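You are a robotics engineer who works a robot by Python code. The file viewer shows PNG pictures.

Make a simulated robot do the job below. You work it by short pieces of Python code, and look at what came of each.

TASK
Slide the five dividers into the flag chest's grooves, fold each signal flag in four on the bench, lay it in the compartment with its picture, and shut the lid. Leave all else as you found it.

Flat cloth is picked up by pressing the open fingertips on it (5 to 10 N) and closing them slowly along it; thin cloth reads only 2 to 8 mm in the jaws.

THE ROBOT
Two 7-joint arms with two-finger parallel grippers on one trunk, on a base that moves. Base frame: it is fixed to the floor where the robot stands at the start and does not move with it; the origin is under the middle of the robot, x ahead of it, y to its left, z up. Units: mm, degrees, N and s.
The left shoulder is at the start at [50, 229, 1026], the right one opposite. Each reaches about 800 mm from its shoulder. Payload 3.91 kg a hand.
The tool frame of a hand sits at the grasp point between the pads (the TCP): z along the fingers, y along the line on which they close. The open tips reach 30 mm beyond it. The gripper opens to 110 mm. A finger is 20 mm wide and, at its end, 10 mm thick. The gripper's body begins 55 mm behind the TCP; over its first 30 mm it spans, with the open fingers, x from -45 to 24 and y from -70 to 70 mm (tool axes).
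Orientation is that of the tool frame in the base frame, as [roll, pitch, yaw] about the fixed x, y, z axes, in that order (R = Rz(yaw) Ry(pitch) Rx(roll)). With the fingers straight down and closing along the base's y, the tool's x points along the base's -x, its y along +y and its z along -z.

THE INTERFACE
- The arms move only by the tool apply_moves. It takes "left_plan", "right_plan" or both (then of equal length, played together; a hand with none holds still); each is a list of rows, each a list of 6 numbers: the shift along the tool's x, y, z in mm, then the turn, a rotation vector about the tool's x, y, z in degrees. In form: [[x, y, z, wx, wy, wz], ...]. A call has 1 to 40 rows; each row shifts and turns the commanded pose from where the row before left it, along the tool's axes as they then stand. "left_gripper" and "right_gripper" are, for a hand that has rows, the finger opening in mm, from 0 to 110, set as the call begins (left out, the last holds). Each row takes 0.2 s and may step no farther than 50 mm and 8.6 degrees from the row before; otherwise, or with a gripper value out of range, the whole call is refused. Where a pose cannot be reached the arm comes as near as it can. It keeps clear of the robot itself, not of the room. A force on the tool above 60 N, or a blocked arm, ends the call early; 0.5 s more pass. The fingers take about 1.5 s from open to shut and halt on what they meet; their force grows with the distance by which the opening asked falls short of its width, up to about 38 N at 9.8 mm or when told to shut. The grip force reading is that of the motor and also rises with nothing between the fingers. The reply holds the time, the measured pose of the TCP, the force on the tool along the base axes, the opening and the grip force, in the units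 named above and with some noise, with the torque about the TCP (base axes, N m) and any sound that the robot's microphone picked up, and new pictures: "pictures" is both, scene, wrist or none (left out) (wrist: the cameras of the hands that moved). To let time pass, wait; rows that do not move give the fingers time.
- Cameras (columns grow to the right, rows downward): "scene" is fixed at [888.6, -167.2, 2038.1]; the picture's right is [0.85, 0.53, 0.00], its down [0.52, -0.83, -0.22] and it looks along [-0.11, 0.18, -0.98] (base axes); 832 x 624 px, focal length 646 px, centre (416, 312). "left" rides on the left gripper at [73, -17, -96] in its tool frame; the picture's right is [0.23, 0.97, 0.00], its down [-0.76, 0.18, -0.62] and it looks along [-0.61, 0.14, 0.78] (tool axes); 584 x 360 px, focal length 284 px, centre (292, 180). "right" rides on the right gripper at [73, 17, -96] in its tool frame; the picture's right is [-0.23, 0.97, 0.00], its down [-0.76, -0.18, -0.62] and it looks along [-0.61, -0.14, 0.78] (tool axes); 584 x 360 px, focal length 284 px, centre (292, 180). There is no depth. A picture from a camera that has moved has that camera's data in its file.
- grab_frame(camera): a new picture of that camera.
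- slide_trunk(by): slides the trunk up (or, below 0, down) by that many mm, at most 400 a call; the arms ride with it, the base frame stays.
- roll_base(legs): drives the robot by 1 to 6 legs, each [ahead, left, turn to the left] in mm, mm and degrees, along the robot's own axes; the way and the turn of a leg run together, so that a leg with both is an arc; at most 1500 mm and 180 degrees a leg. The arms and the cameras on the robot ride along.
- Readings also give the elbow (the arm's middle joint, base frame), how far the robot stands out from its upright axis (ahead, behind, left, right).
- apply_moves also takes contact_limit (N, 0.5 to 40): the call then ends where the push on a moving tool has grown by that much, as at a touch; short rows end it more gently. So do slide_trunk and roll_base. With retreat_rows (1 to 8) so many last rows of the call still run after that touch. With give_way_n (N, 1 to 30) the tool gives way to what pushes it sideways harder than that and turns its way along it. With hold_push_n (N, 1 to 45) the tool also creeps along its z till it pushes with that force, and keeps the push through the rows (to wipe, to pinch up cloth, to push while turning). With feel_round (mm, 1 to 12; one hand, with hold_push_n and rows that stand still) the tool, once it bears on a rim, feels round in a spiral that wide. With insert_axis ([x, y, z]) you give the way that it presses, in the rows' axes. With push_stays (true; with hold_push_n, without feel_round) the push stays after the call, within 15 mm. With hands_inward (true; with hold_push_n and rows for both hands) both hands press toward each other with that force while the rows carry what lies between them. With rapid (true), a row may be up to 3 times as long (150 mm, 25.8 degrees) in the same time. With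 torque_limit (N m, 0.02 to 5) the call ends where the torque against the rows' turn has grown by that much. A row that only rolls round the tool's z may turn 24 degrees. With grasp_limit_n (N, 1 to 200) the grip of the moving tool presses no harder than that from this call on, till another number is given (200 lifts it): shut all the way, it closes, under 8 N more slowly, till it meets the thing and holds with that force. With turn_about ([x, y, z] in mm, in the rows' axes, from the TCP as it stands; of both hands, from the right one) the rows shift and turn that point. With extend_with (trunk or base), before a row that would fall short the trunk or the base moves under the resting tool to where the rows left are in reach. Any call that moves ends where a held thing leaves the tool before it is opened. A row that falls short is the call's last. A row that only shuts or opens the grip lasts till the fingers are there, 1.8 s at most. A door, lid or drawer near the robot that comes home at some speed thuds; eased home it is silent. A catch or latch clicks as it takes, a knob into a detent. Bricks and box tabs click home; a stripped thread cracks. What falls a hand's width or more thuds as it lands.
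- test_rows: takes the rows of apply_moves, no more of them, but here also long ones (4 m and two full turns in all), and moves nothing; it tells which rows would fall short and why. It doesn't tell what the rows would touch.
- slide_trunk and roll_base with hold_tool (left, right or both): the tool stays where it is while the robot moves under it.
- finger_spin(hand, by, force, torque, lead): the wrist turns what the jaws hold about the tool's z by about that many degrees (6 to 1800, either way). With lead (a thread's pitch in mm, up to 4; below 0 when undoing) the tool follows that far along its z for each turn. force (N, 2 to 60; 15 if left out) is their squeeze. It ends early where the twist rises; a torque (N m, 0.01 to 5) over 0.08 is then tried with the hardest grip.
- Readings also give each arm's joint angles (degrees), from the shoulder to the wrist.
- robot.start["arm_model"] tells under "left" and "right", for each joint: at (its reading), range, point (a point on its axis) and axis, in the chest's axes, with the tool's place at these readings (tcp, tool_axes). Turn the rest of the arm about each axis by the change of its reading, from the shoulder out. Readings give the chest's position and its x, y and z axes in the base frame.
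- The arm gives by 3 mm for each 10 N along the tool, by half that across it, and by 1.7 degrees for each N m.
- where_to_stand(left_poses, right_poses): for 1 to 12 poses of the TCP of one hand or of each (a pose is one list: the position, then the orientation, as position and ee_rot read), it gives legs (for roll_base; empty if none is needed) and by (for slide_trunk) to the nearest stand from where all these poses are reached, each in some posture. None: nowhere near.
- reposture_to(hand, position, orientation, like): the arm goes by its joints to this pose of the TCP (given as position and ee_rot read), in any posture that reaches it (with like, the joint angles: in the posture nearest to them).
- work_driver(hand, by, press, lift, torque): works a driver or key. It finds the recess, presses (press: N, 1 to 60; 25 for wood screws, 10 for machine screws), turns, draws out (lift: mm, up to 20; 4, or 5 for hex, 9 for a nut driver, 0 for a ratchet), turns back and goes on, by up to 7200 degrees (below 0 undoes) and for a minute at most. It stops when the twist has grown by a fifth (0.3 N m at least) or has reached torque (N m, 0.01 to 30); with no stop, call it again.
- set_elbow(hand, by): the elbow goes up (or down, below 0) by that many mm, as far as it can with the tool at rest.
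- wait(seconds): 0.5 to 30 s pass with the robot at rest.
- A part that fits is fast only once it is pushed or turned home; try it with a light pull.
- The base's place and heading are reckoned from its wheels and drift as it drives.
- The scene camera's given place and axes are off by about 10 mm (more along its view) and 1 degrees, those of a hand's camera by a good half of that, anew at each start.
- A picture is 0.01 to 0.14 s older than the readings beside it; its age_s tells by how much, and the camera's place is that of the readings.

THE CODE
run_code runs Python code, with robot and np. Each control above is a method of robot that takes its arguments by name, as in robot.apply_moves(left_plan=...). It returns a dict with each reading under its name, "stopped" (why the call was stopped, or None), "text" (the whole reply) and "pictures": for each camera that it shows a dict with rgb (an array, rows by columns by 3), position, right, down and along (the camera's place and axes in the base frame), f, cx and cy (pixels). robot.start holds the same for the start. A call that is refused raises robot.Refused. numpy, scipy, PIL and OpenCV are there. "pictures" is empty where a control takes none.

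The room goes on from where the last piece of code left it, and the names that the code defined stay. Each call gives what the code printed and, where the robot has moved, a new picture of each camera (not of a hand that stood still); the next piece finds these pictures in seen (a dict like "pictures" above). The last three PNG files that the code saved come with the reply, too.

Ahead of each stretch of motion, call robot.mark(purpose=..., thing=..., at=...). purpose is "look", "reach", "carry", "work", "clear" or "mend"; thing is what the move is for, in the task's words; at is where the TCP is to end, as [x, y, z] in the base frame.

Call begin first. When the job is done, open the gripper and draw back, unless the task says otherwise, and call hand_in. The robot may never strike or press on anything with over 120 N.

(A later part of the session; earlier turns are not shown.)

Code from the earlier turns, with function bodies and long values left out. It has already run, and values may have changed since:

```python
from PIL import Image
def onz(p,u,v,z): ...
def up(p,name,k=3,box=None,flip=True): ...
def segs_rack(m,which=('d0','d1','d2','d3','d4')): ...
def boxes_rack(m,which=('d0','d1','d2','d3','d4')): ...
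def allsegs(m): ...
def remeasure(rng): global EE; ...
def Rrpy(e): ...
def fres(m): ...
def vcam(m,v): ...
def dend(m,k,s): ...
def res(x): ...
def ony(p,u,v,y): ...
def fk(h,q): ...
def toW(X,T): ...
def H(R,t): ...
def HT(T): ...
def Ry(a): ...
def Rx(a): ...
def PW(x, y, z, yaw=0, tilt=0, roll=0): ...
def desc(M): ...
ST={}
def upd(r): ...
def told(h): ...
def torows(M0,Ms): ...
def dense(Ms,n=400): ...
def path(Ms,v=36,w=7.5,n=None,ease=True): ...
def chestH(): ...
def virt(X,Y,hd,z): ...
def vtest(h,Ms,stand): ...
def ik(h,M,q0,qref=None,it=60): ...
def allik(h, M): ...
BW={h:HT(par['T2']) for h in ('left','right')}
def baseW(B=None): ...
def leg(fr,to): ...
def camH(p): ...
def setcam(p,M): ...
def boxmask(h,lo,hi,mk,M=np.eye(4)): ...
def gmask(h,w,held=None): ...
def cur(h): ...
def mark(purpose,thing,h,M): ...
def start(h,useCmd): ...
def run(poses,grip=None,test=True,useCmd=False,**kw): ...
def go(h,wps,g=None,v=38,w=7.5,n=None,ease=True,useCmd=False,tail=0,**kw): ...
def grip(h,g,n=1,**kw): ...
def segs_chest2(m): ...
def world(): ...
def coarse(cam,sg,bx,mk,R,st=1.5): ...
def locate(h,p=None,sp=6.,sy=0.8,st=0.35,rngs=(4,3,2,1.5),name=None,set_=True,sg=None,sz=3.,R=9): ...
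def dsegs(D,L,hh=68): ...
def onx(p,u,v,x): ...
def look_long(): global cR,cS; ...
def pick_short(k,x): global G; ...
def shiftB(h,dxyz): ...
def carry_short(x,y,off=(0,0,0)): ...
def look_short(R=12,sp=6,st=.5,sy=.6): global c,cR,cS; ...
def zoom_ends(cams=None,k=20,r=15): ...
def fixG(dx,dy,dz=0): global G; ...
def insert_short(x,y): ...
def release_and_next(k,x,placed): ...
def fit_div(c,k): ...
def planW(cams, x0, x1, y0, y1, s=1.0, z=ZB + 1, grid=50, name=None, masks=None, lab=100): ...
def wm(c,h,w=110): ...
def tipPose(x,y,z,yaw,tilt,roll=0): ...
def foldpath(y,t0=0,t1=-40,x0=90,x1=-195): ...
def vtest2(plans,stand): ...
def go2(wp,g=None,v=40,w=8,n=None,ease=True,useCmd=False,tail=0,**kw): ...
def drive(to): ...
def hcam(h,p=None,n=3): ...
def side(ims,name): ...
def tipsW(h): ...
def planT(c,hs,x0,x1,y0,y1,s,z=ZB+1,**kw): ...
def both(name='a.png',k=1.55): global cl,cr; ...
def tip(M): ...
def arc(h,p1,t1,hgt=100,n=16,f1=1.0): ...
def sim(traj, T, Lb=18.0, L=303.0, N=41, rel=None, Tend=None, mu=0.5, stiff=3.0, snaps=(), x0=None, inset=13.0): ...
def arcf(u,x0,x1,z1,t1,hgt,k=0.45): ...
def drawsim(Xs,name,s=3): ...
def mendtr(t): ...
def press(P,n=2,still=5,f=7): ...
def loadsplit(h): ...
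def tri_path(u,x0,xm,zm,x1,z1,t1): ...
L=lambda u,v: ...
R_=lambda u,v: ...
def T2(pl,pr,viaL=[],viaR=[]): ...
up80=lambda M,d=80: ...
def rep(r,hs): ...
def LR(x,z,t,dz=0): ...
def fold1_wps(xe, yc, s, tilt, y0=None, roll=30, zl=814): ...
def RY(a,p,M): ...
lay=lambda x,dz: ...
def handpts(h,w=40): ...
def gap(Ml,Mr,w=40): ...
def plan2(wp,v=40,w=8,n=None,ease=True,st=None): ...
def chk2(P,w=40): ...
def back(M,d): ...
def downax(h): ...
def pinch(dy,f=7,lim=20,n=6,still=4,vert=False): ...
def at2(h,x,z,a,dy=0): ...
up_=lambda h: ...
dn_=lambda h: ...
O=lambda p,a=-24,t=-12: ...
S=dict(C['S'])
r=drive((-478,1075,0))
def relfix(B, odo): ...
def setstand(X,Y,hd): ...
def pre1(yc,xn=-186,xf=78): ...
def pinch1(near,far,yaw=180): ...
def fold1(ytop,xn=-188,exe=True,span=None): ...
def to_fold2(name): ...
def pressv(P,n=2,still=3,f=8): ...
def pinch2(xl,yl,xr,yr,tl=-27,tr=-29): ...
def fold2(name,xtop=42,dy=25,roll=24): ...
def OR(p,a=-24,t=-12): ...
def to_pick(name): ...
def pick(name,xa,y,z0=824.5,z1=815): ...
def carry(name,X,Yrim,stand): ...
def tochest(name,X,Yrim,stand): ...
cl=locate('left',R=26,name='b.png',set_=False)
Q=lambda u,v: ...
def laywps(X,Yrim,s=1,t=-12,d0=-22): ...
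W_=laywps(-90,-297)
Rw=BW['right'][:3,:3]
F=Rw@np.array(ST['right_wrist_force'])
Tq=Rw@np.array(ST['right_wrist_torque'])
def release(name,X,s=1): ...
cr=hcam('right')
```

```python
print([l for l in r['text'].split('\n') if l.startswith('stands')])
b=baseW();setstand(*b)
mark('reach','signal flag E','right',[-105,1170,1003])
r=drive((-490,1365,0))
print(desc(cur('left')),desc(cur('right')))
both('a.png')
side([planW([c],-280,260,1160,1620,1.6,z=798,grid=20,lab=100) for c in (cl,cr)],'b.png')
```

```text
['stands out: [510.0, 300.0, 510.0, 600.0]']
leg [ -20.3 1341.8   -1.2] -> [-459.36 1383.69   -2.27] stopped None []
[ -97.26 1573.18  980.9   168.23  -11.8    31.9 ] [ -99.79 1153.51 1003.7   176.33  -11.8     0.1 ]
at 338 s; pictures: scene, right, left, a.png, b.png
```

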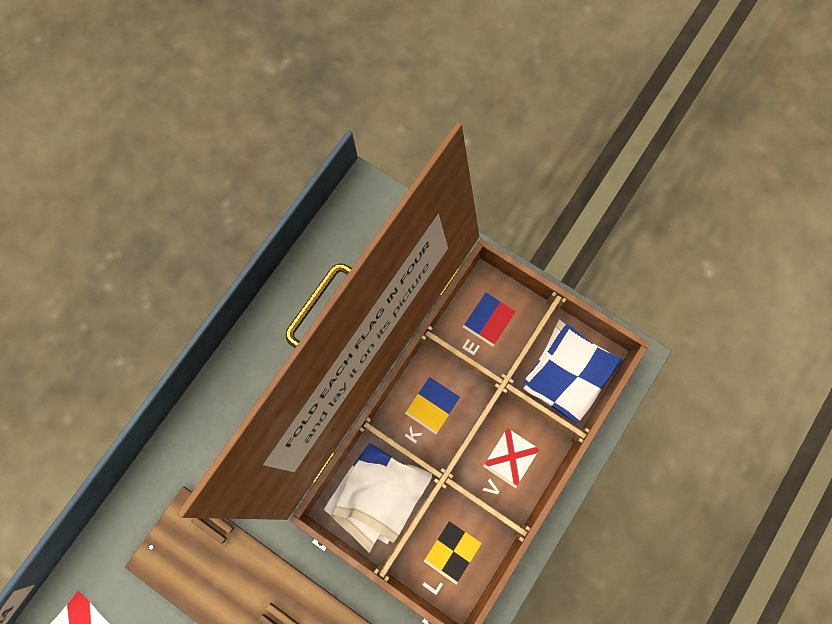

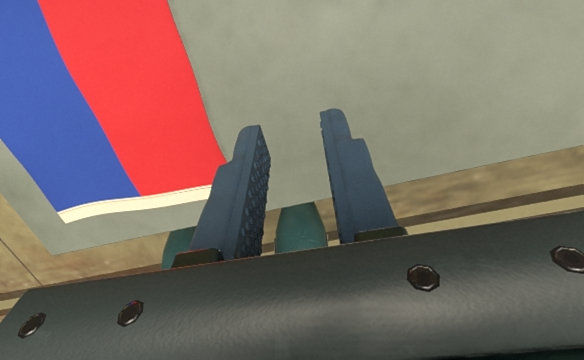

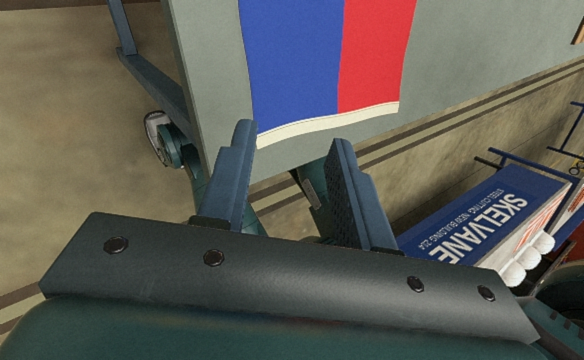

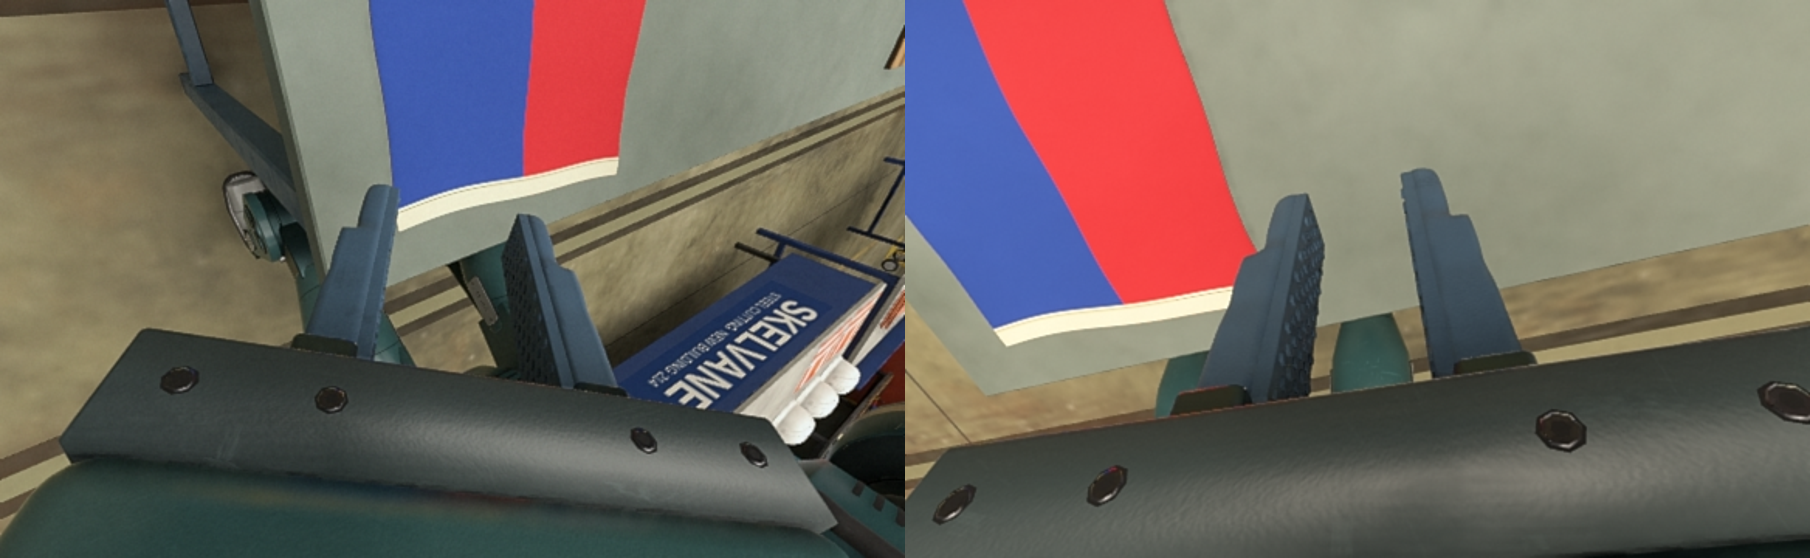

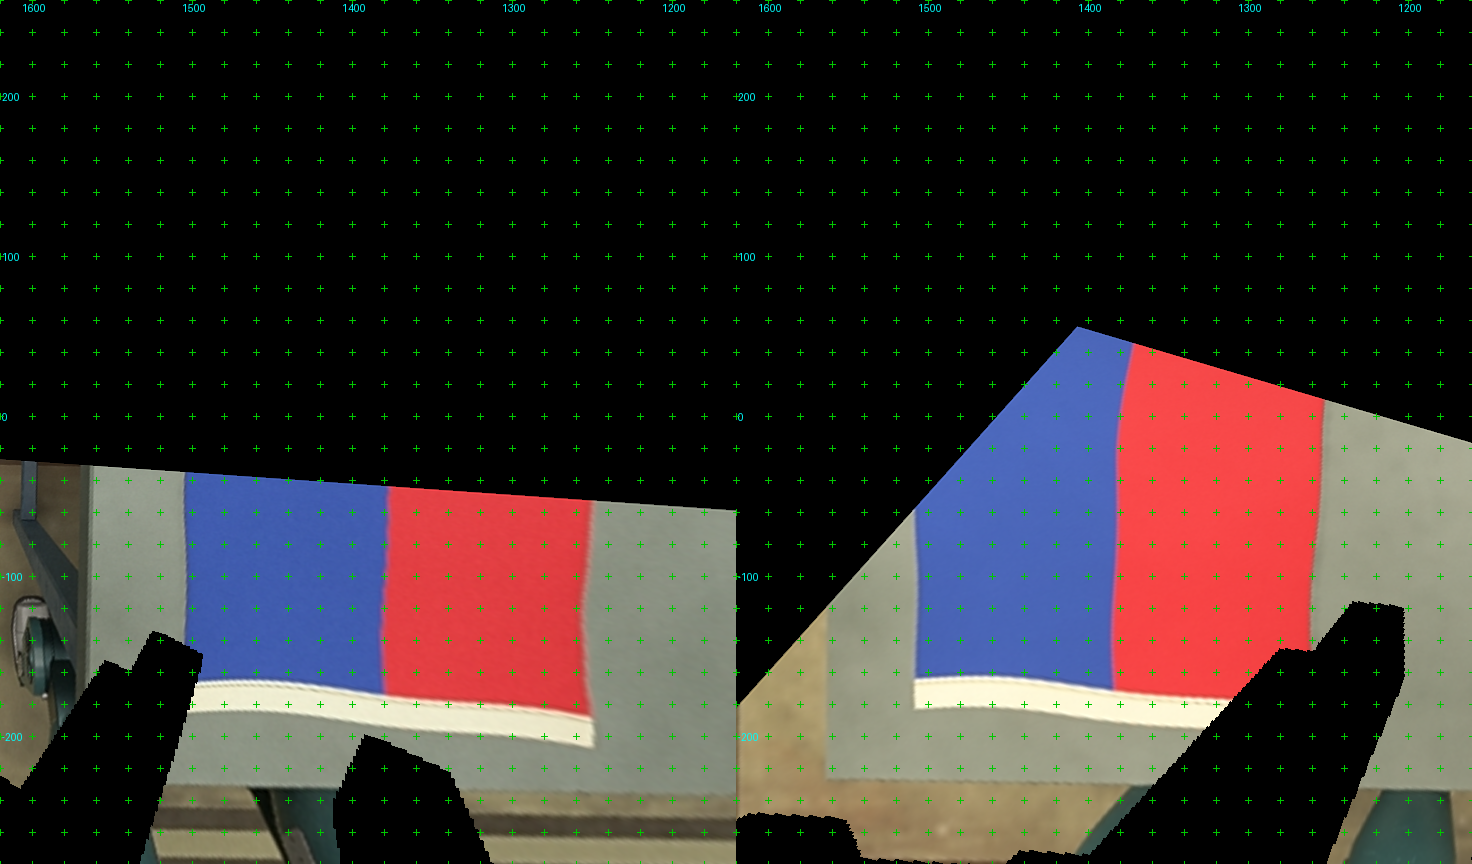

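```python
def pre1(name,yc,xn=-180,xf=86):
    Lp=tipPose(xn,yc+6,872,178,0);Rp=tipPose(xf,yc-4,890,178,0)
    tl,tr=tip(cur('left')),tip(cur('right'))
    P=plan2({'left':[Lp],'right':[tipPose(tr[0]+.6*(xf-tr[0]),tr[1]+.35*(yc-tr[1]),935,178,-5),Rp]},v=44)
    g=min(gap(a,b,50) for a,b in zip(P['left'],P['right']));assert g>25,g
    mark('reach',name,'left',P['left'][-1])
    run(P,{'left':40,'right':40})
    both('a.png')
    side([planW([c],-260,160,yc-180,yc+180,2.1,z=800,grid=20,lab=40) for c in (cl,cr)],'b.png')
pre1('signal flag E',1382)
```

```text
left [-180.16 1388.19  901.4   178.23    0.2     0.2 ] tip [-180.3 1388.1  871.4] F [0.2 0.2 0.1] w 39.4 g 0.0 q [90, 18, -102, 125, -96, 80, 108] elb [ -98. 1673. 1143.]
right [  85.56 1378.56  920.4   178.03    0.1    -0.1 ] tip [  85.5 1378.6  890.4] F [-0.   0.1  0.1] w 40.5 g 0.1 q [81, 2, -81, 57, -102, 93, 54] elb [-115. 1154. 1101.]
t 339.7 chest z 1145.4 stopped: None []
at 340 s; pictures: scene, right, left, a.png, b.png
```

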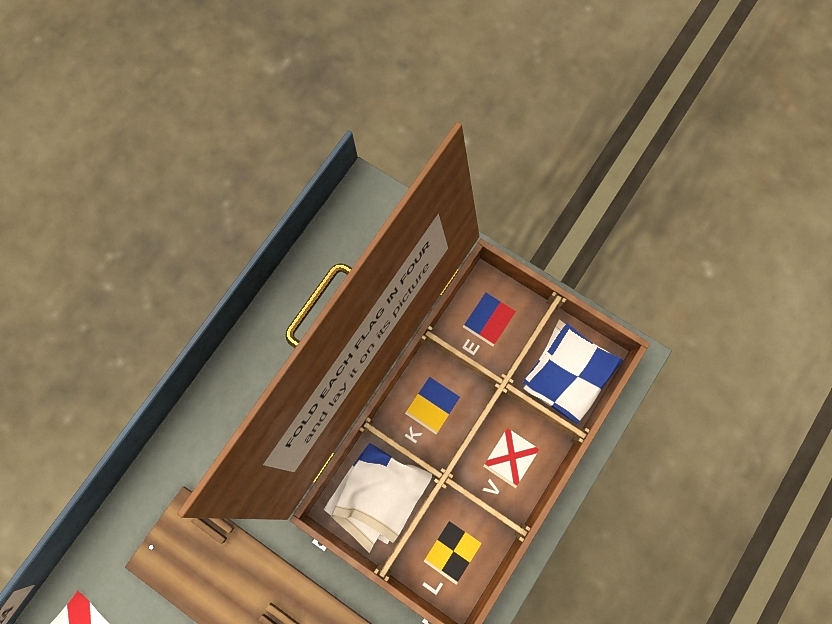

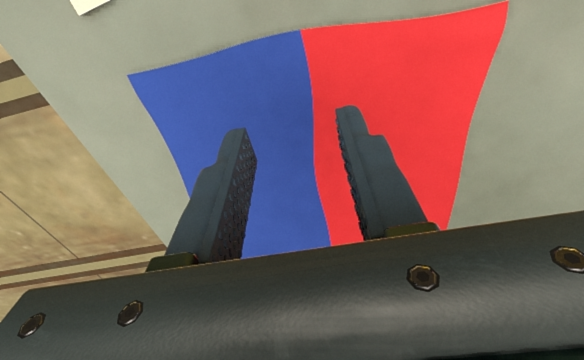

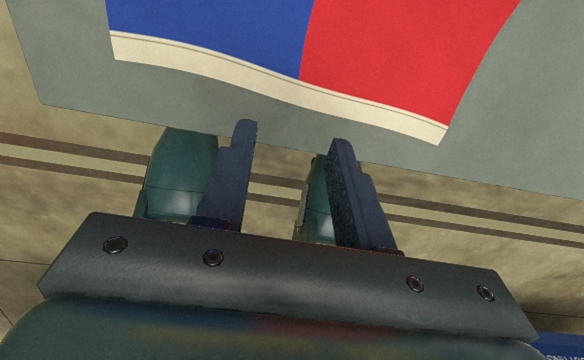

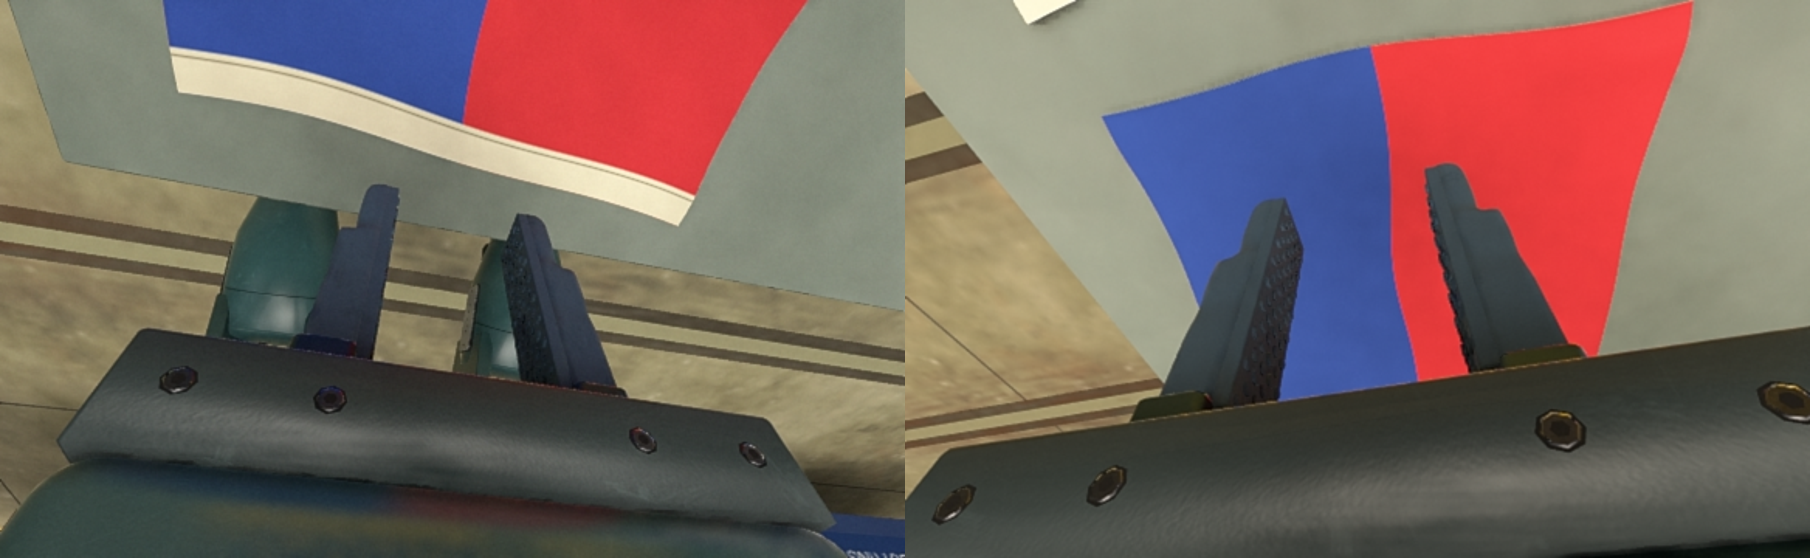

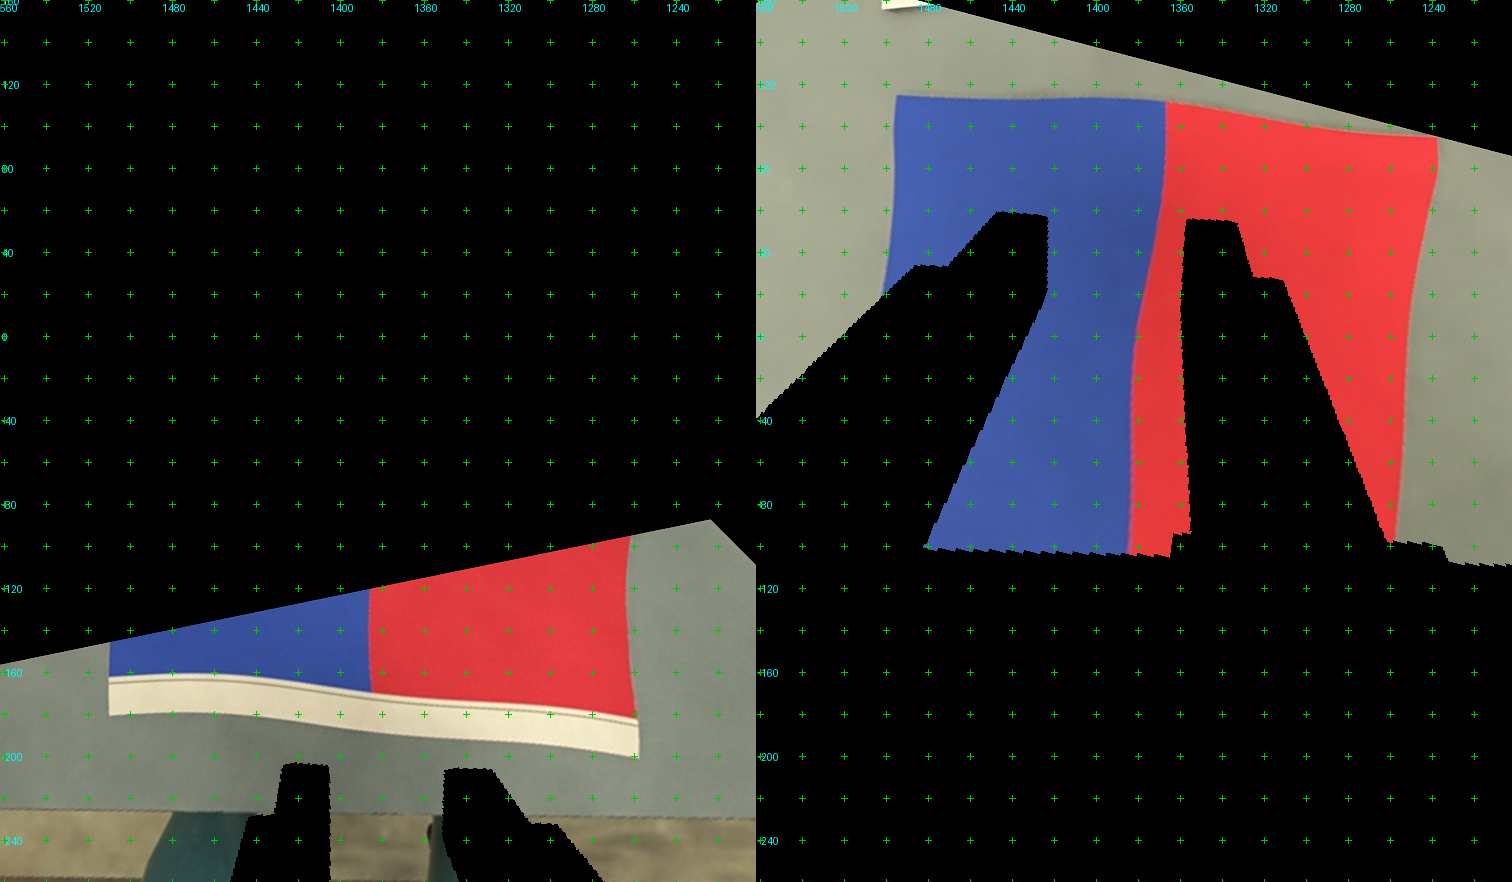

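```python
mark('reach','signal flag E','left',[-175,1392.5,832])
pinch1((-175,1392.5),(100,1375.5),176.6)
both('a.png')
P=fold1(1446,xn=-178,exe=False)
```

```text
left [-175.17 1392.43  839.1   176.63   -0.1    -0.1 ] tip [-175.1 1392.5  809.1] F [-0.2  0.4  0.3] w 39.4 g 0.0 q [85, 18, -109, 122, -106, 75, 106] elb [-100. 1671. 1111.]
right [ 100.41 1374.97  840.8   176.83    0.1    -0.1 ] tip [ 100.4 1375.   810.8] F [0.  0.  0.1] w 40.5 g 0.1 q [75, -2, -84, 45, -105, 84, 49] elb [-122. 1176. 1068.]
t 341.2 chest z 1146.0 stopped: None []
left [-175.26 1392.32  831.4   176.23   -0.2    -0.4 ] tip [-175.1 1392.5  801.4] F [-0.6  0.3  8. ] w 39.4 g 0.3 q [84, 17, -110, 121, -107, 75, 105] elb [-100. 1670. 1107.]
right [ 100.2  1375.64  835.8   176.23   -0.4     0.3 ] tip [ 100.4 1375.5  805.8] F [-1.  -1.6  8. ] w 40.5 g 0.3 q [75, -3, -85, 44, -105, 83, 49] elb [-122. 1178. 1066.]
t 342.3 chest z 1146.1 stopped: None []
left [-174.41 1391.44  831.6   176.53   -0.2    -0.1 ] tip [-174.3 1391.5  801.6] F [ 1.2 -0.3  6.7] w 1.7 g 20.0 q [84, 18, -110, 121, -107, 75, 105] elb [-100. 1670. 1106.]
right [  99.65 1375.96  836.    176.33   -0.3     0.2 ] tip [  99.8 1375.8  806. ] F [-1.4 -1.5  7.2] w 1.7 g 20.2 q [75, -3, -85, 45, -105, 83, 49] elb [-122. 1178. 1066.]
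t 345.1 chest z 1146.2 stopped: None []
gaps [112, 112, 112, 112, 112, 112, 112, 112, 112, 112, 112, 112, 112, 112, 112, 112, 112, 112, 112]
every row is in reach
at 345 s; pictures: scene, right, left, a.png
```

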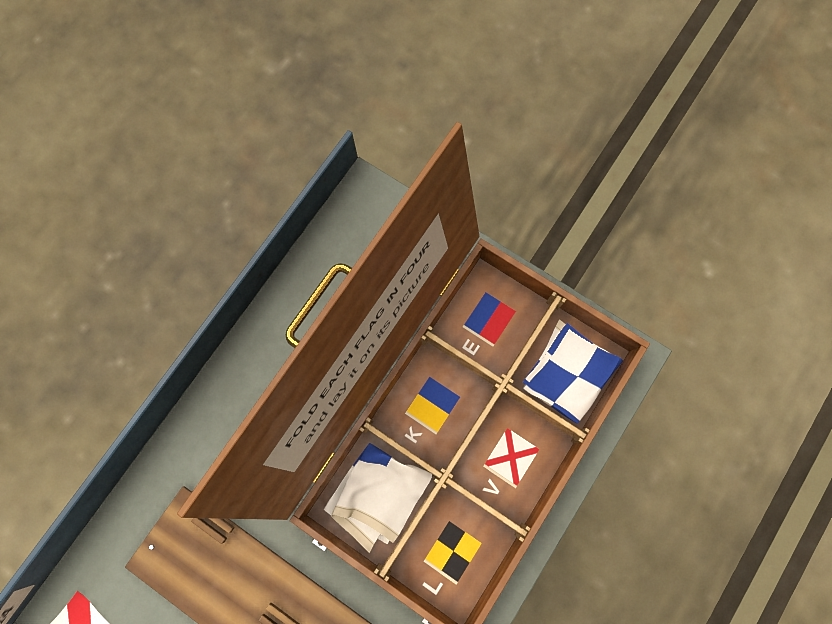

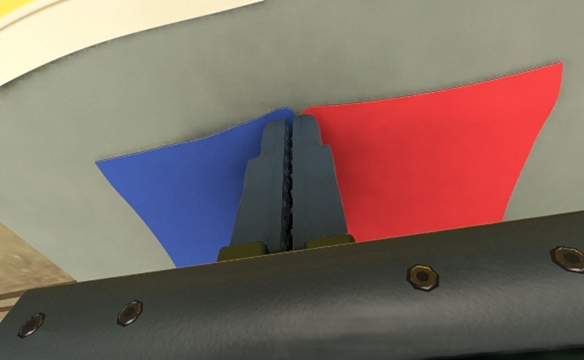

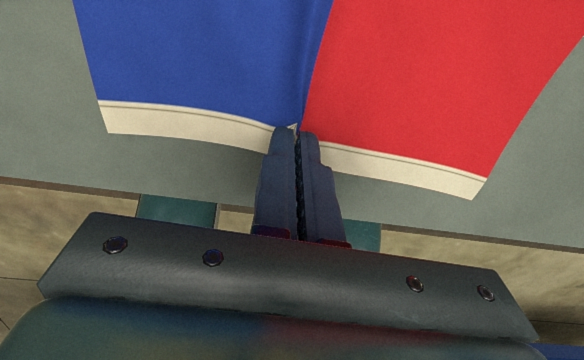

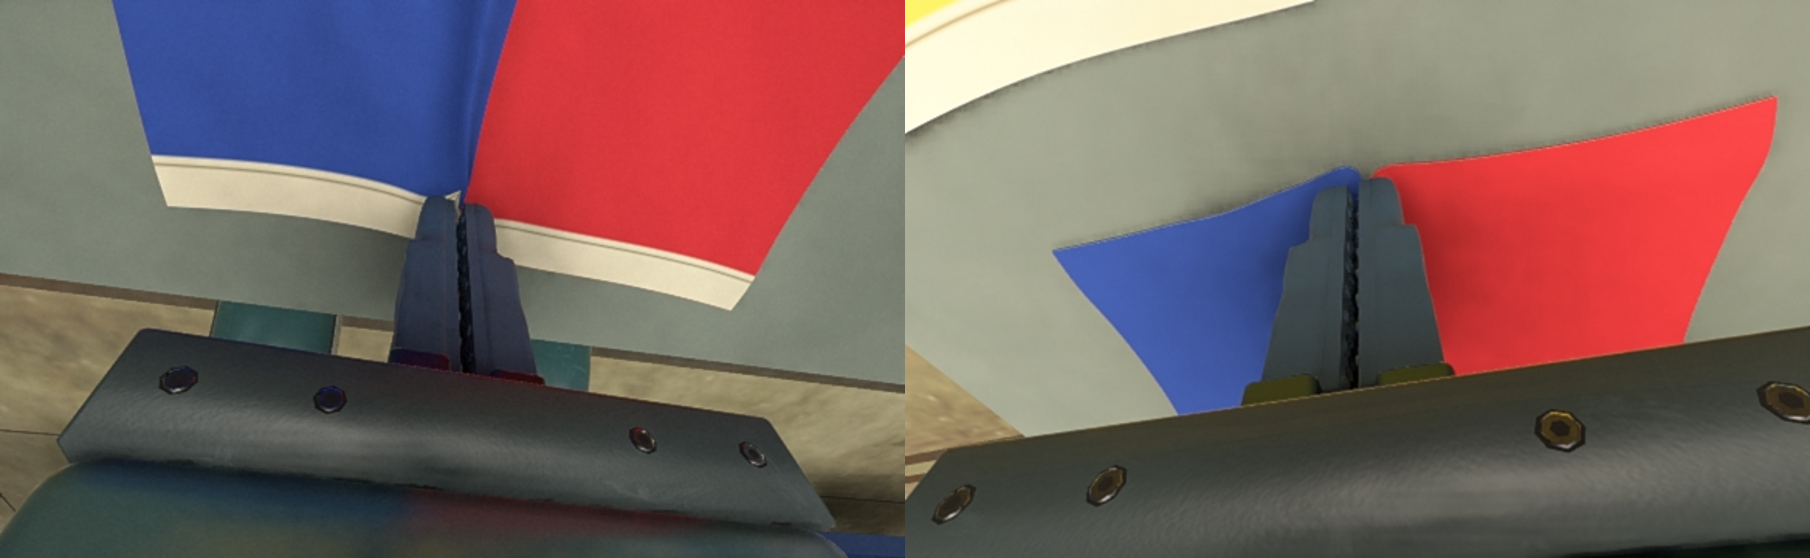

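```python
mark('work','signal flag E','left',P['left'][-1])
run(P)
both('a.png')
```

```text
left [-178.8  1267.48  836.6   179.93   -0.1   -23.9 ] tip [-178.7 1279.6  809.2] F [1.8 0.6 0.2] w 1.7 g 20.1 q [84, -21, -111, 80, -86, 94, 104] elb [-126. 1468. 1112.]
right [  95.33 1265.38  838.7  -179.97   -0.1   -24.1 ] tip [  95.4 1277.6  811.3] F [-1.5  0.7  2. ] w 1.7 g 19.7 q [66, 25, -72, 65, -93, 74, 32] elb [-161. 1031. 1034.]
t 349.4 chest z 1147.4 stopped: None []
at 349 s; pictures: scene, right, left, a.png
```

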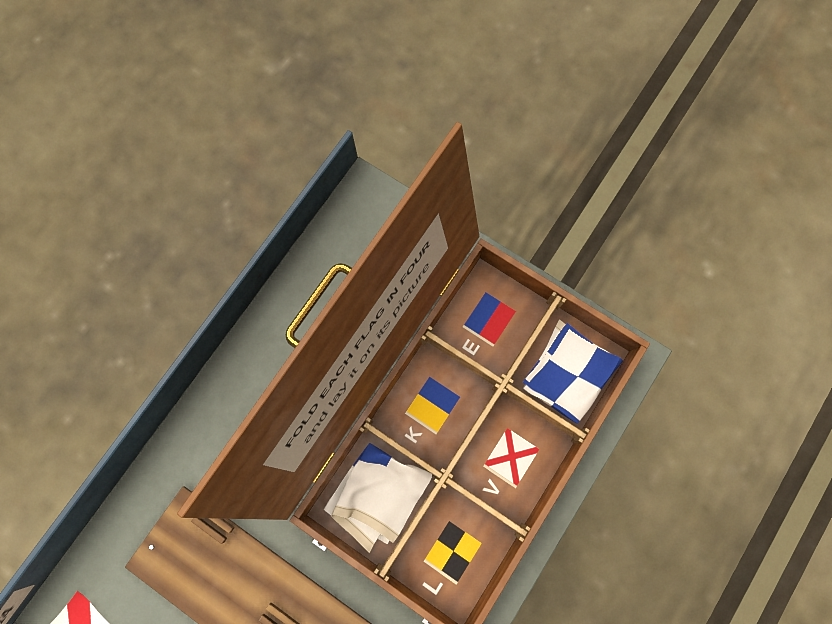

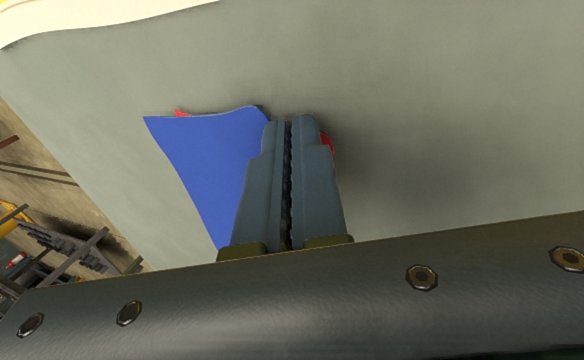

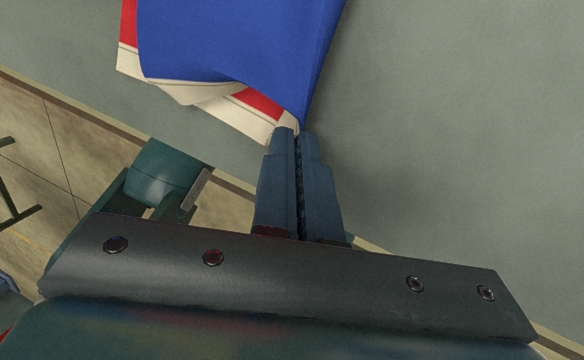

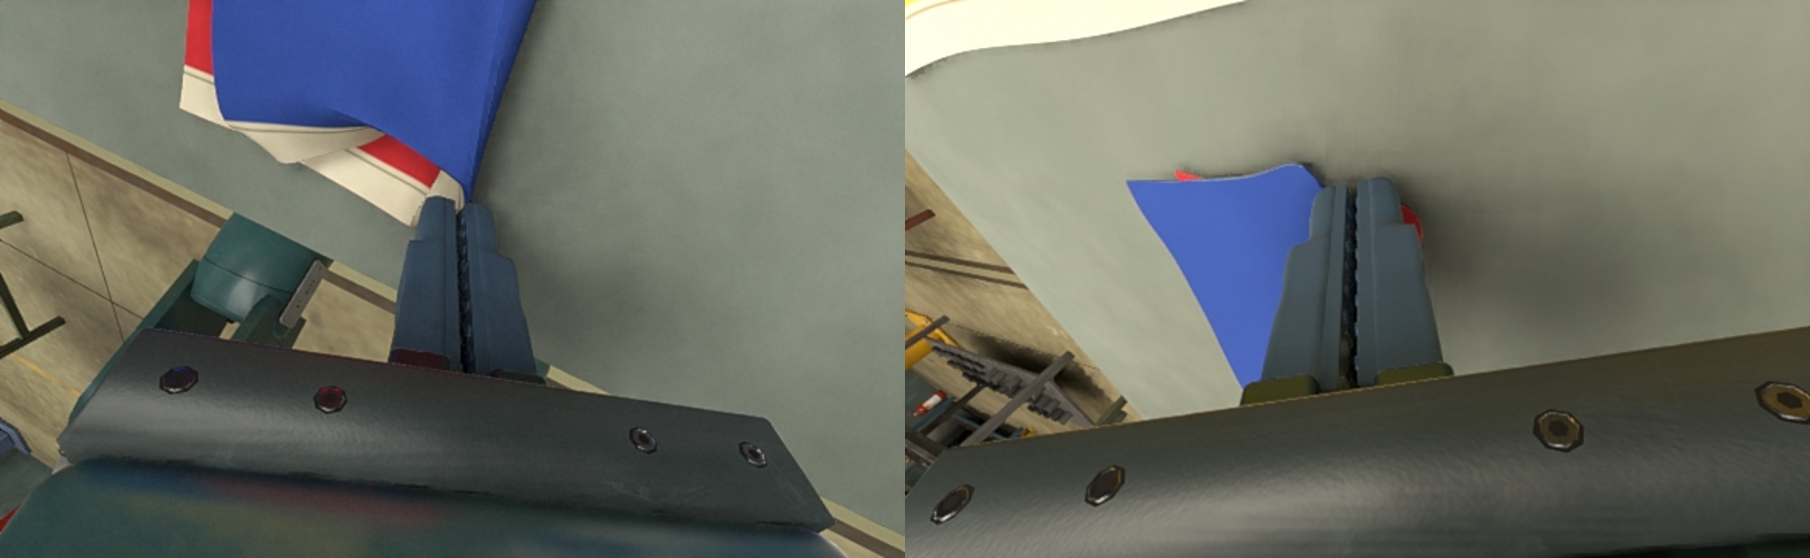

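```python
to_fold2('signal flag E')
```

```text
left [ -41.53 1416.03  888.4    90.13  -27.1     0.1 ] tip [ -41.5 1402.4  861.7] F [ 0.1  0.2 -0.1] w 44.2 g 0.1 q [92, 38, -109, 110, -85, 47, -21] elb [-139. 1773. 1146.]
right [ -41.08 1249.54  888.4   -89.97  -29.     -0.1 ] tip [ -41.1 1264.1  862.2] F [0.1 0.2 0.2] w 43.9 g 0.0 q [64, 49, -74, 108, -89, 68, -39] elb [-232.  926. 1054.]
t 353.5 chest z 1143.9 stopped: None []
at 353 s; pictures: scene, right, left, a.png, b.png
```

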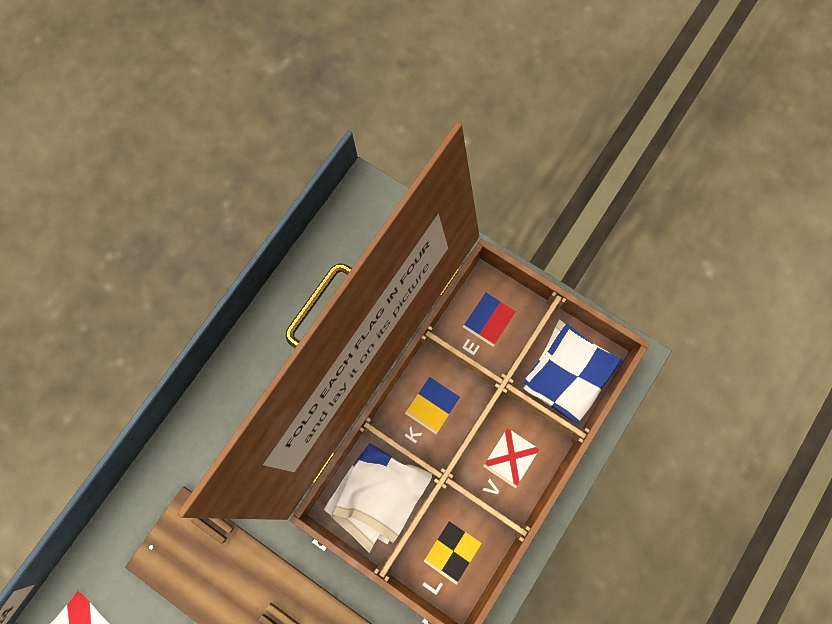

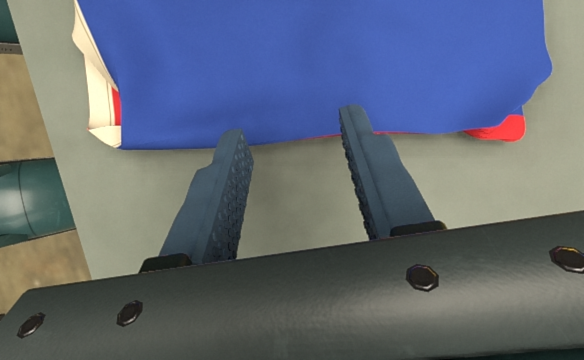

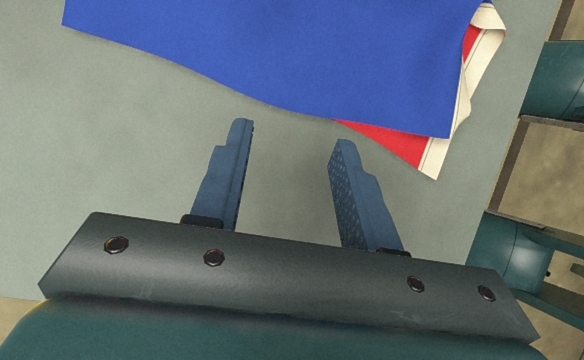

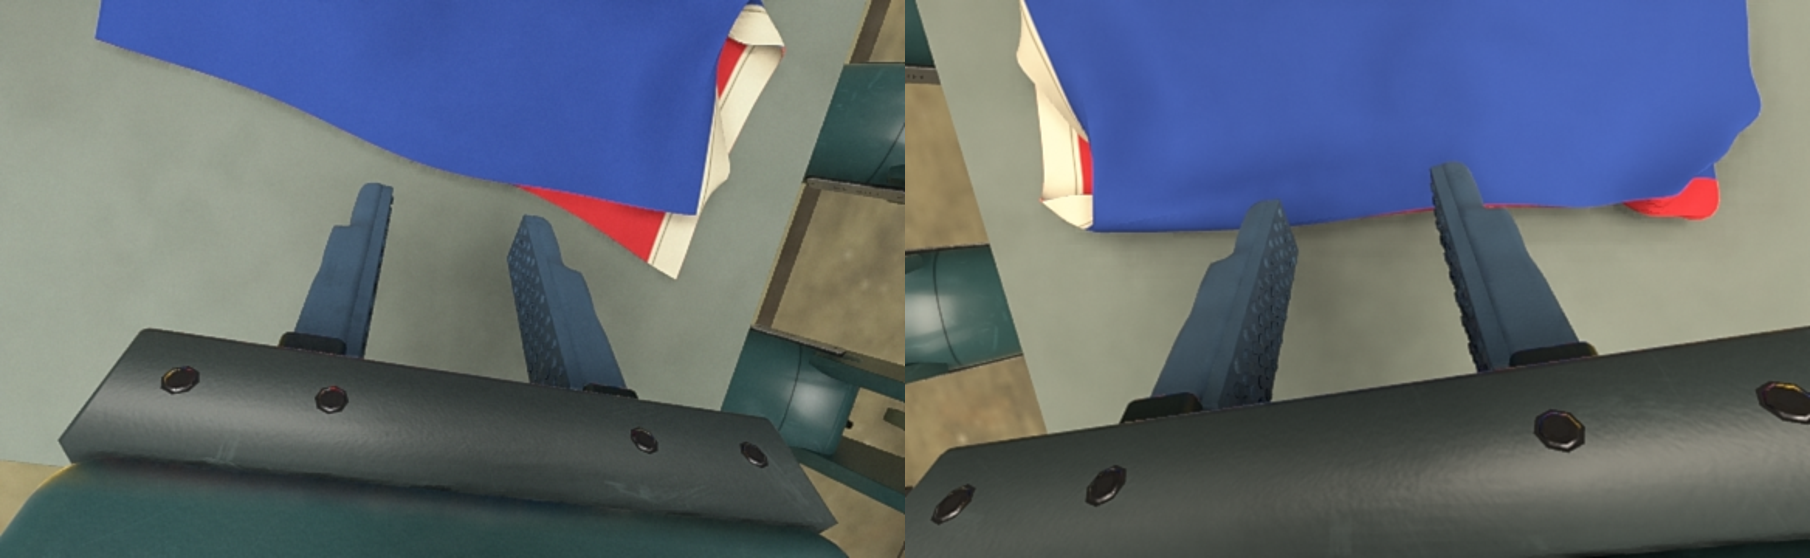

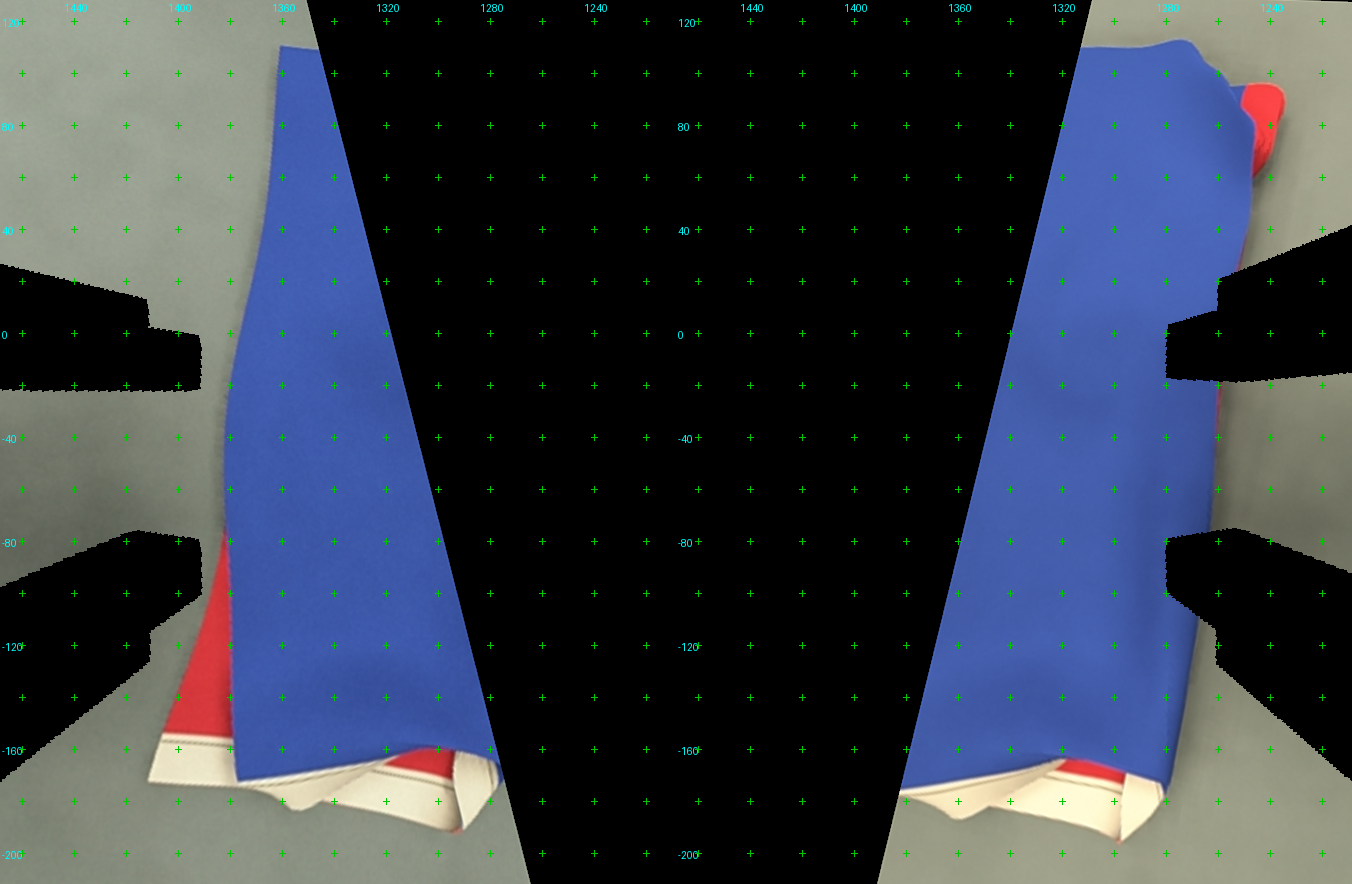

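```python
cl=hcam('left',n=8);cr=hcam('right',n=8)
a=Image.fromarray(cl['rgb']).crop((380,0,540,200)).resize((800,1000),Image.BICUBIC)
b=Image.fromarray(cr['rgb']).crop((50,0,170,200)).resize((600,1000),Image.BICUBIC)
c=Image.fromarray(cr['rgb']).crop((450,0,570,200)).resize((600,1000),Image.BICUBIC)
side([a,b,c],'a.png')
```

```text
at 353 s; pictures: a.png
```

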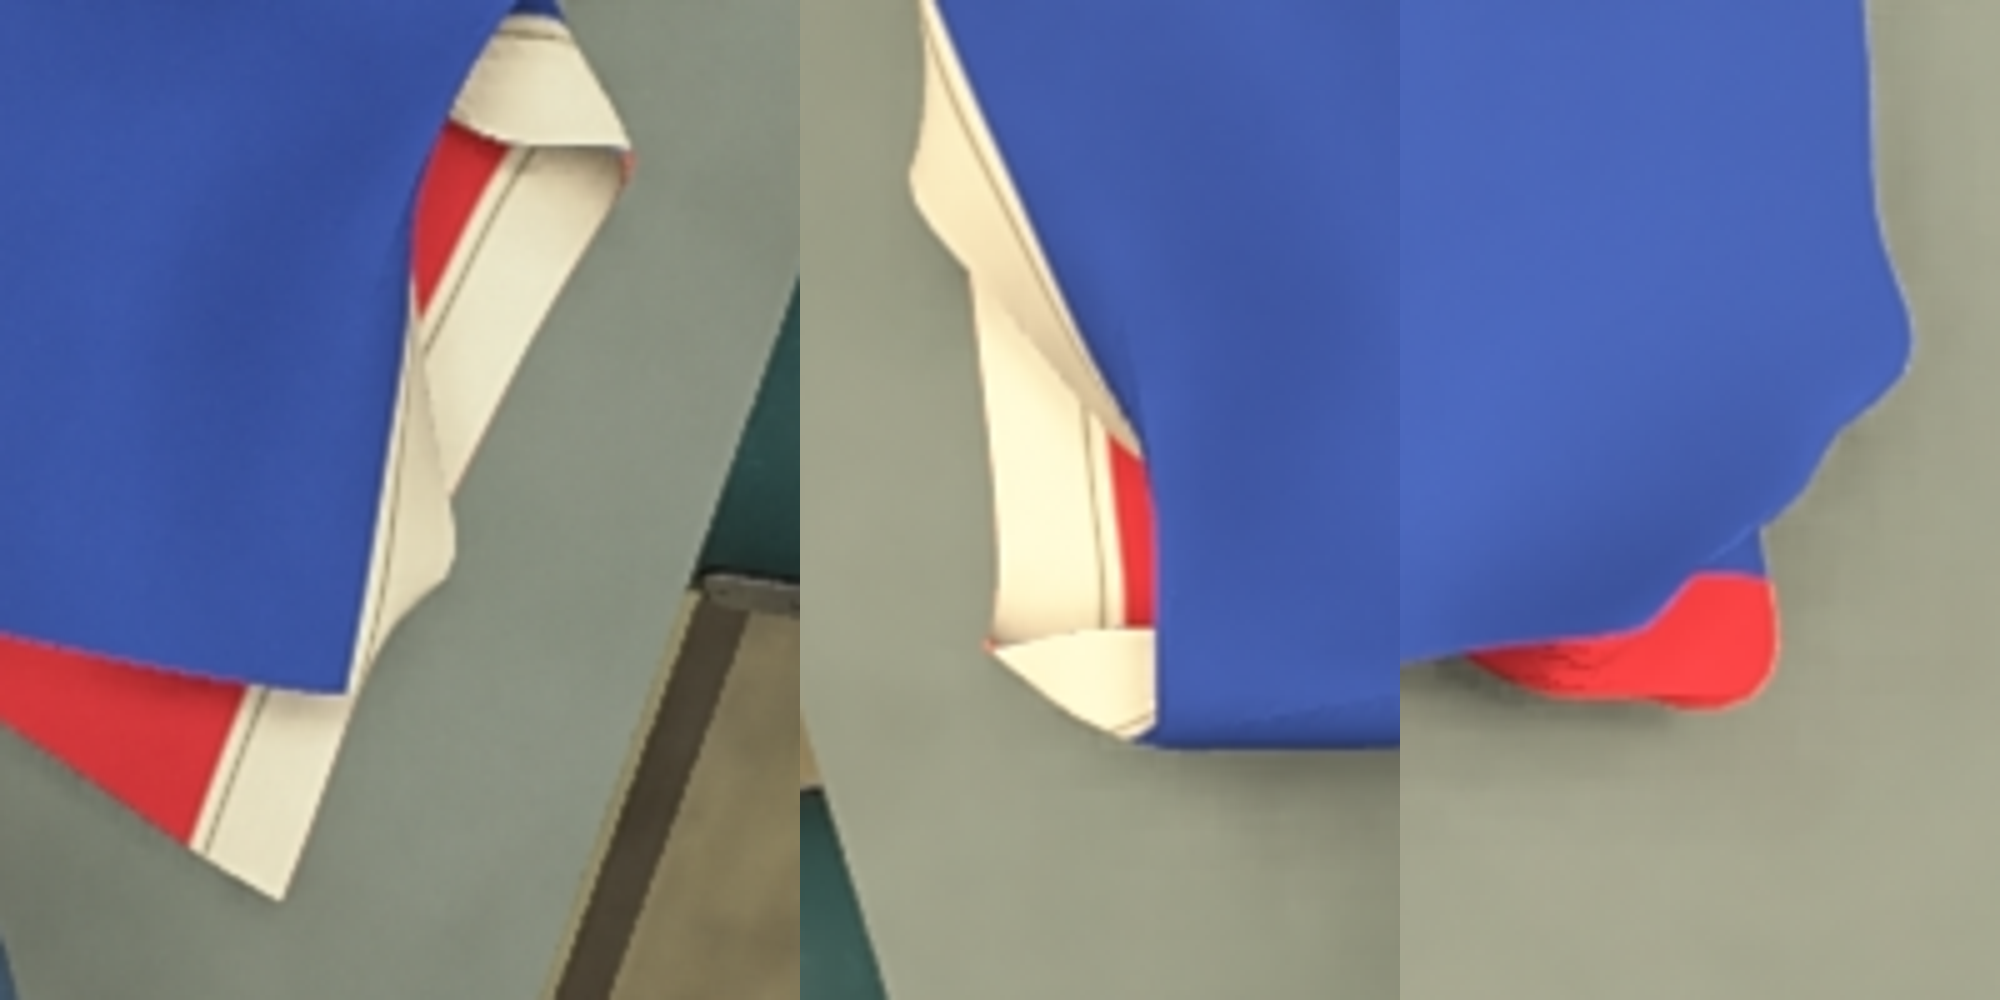

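```python
print(baseW())
Rs=[tipPose(20,1270,890,225,-15),tipPose(96,1338,850,180,-5),tipPose(96,1338,805,180,-5),tipPose(96,1240,900,180,-5),tipPose(96,1150,825,180,-5),tipPose(96,1150,825,180,-5),tipPose(-60,1230,1020,180,-5),tipPose(-215,1290,1105,180,0),tipPose(-50,1290,950,180,-3),tipPose(105,1290,810,180,-5)]
Ls=[tipPose(-40,1470,890,135,-15),tipPose(0,1530,900,180,-5),tipPose(0,1530,900,180,-5),tipPose(50,1440,900,180,-5),tipPose(98,1330,860,180,-8),tipPose(98,1313,803,180,-8),tipPose(-60,1393,1020,180,-5),tipPose(-215,1453,1105,180,0),tipPose(-50,1453,950,180,-3),tipPose(105,1453,810,180,-5)]
print([int(gap(a,b)) for a,b in zip(Ls,Rs)])
print(robot.test_rows(left_plan=torows(cur('left'),Ls),right_plan=torows(cur('right'),Rs))['text'])
```

```text
[-459.34 1383.59   -2.27]
[112, 56, 59, 60, 40, 23, 23, 23, 23, 23]
every row is in reach
at 353 s; pictures: scene
```

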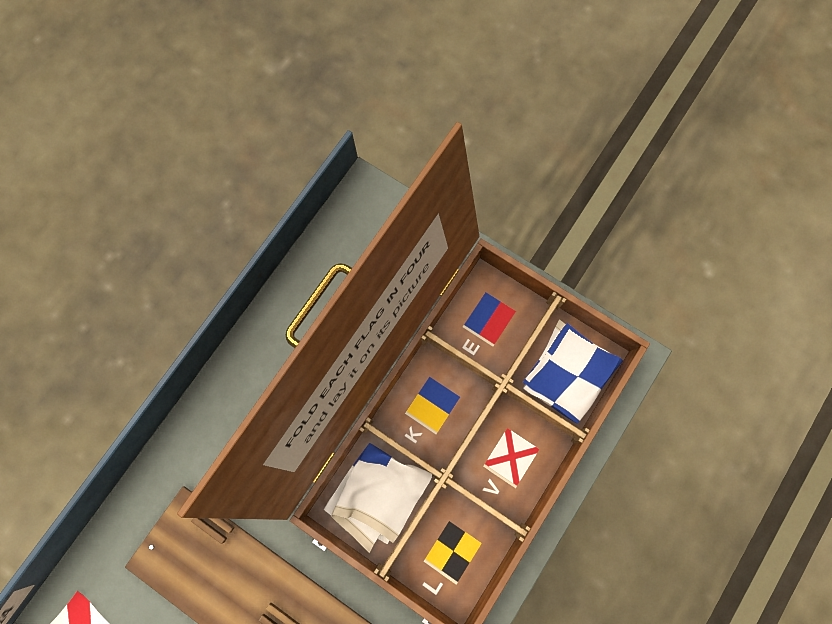

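```python
P=plan2({'right':[tipPose(20,1265,880,228,-16),tipPose(95,1338,845,180,-3)],'left':[tipPose(-35,1470,885,132,-16),tipPose(20,1525,895,180,-6)]},v=40,w=8.4)
print(min(gap(a,b) for a,b in zip(P['left'],P['right'])))
mark('mend','signal flag E','right',P['right'][-1])
run(P,{'left':44,'right':44})
both('a.png')
side([planW([c],-60,160,1200,1440,2.8,z=801,grid=20,lab=40) for c in (cl,cr)],'b.png')
```

```text
47.385177395806416
right [  93.71 1338.54  873.9  -179.87   -2.7    -0.1 ] tip [  95.1 1338.6  843.9] F [-0.1 -0.  -0.1] w 43.9 g 0.1 q [74, 8, -79, 61, -110, 89, 50] elb [-123. 1121. 1068.]
left [  17.49 1525.27  925.2   179.73   -5.9    -0.2 ] tip [  20.6 1525.4  895.4] F [0.2 0.1 0. ] w 44.2 g 0.2 q [103, 38, -113, 103, -89, 71, 66] elb [-145. 1775. 1197.]
t 356.6 chest z 1147.3 stopped: None []
at 357 s; pictures: scene, right, left, a.png, b.png
```

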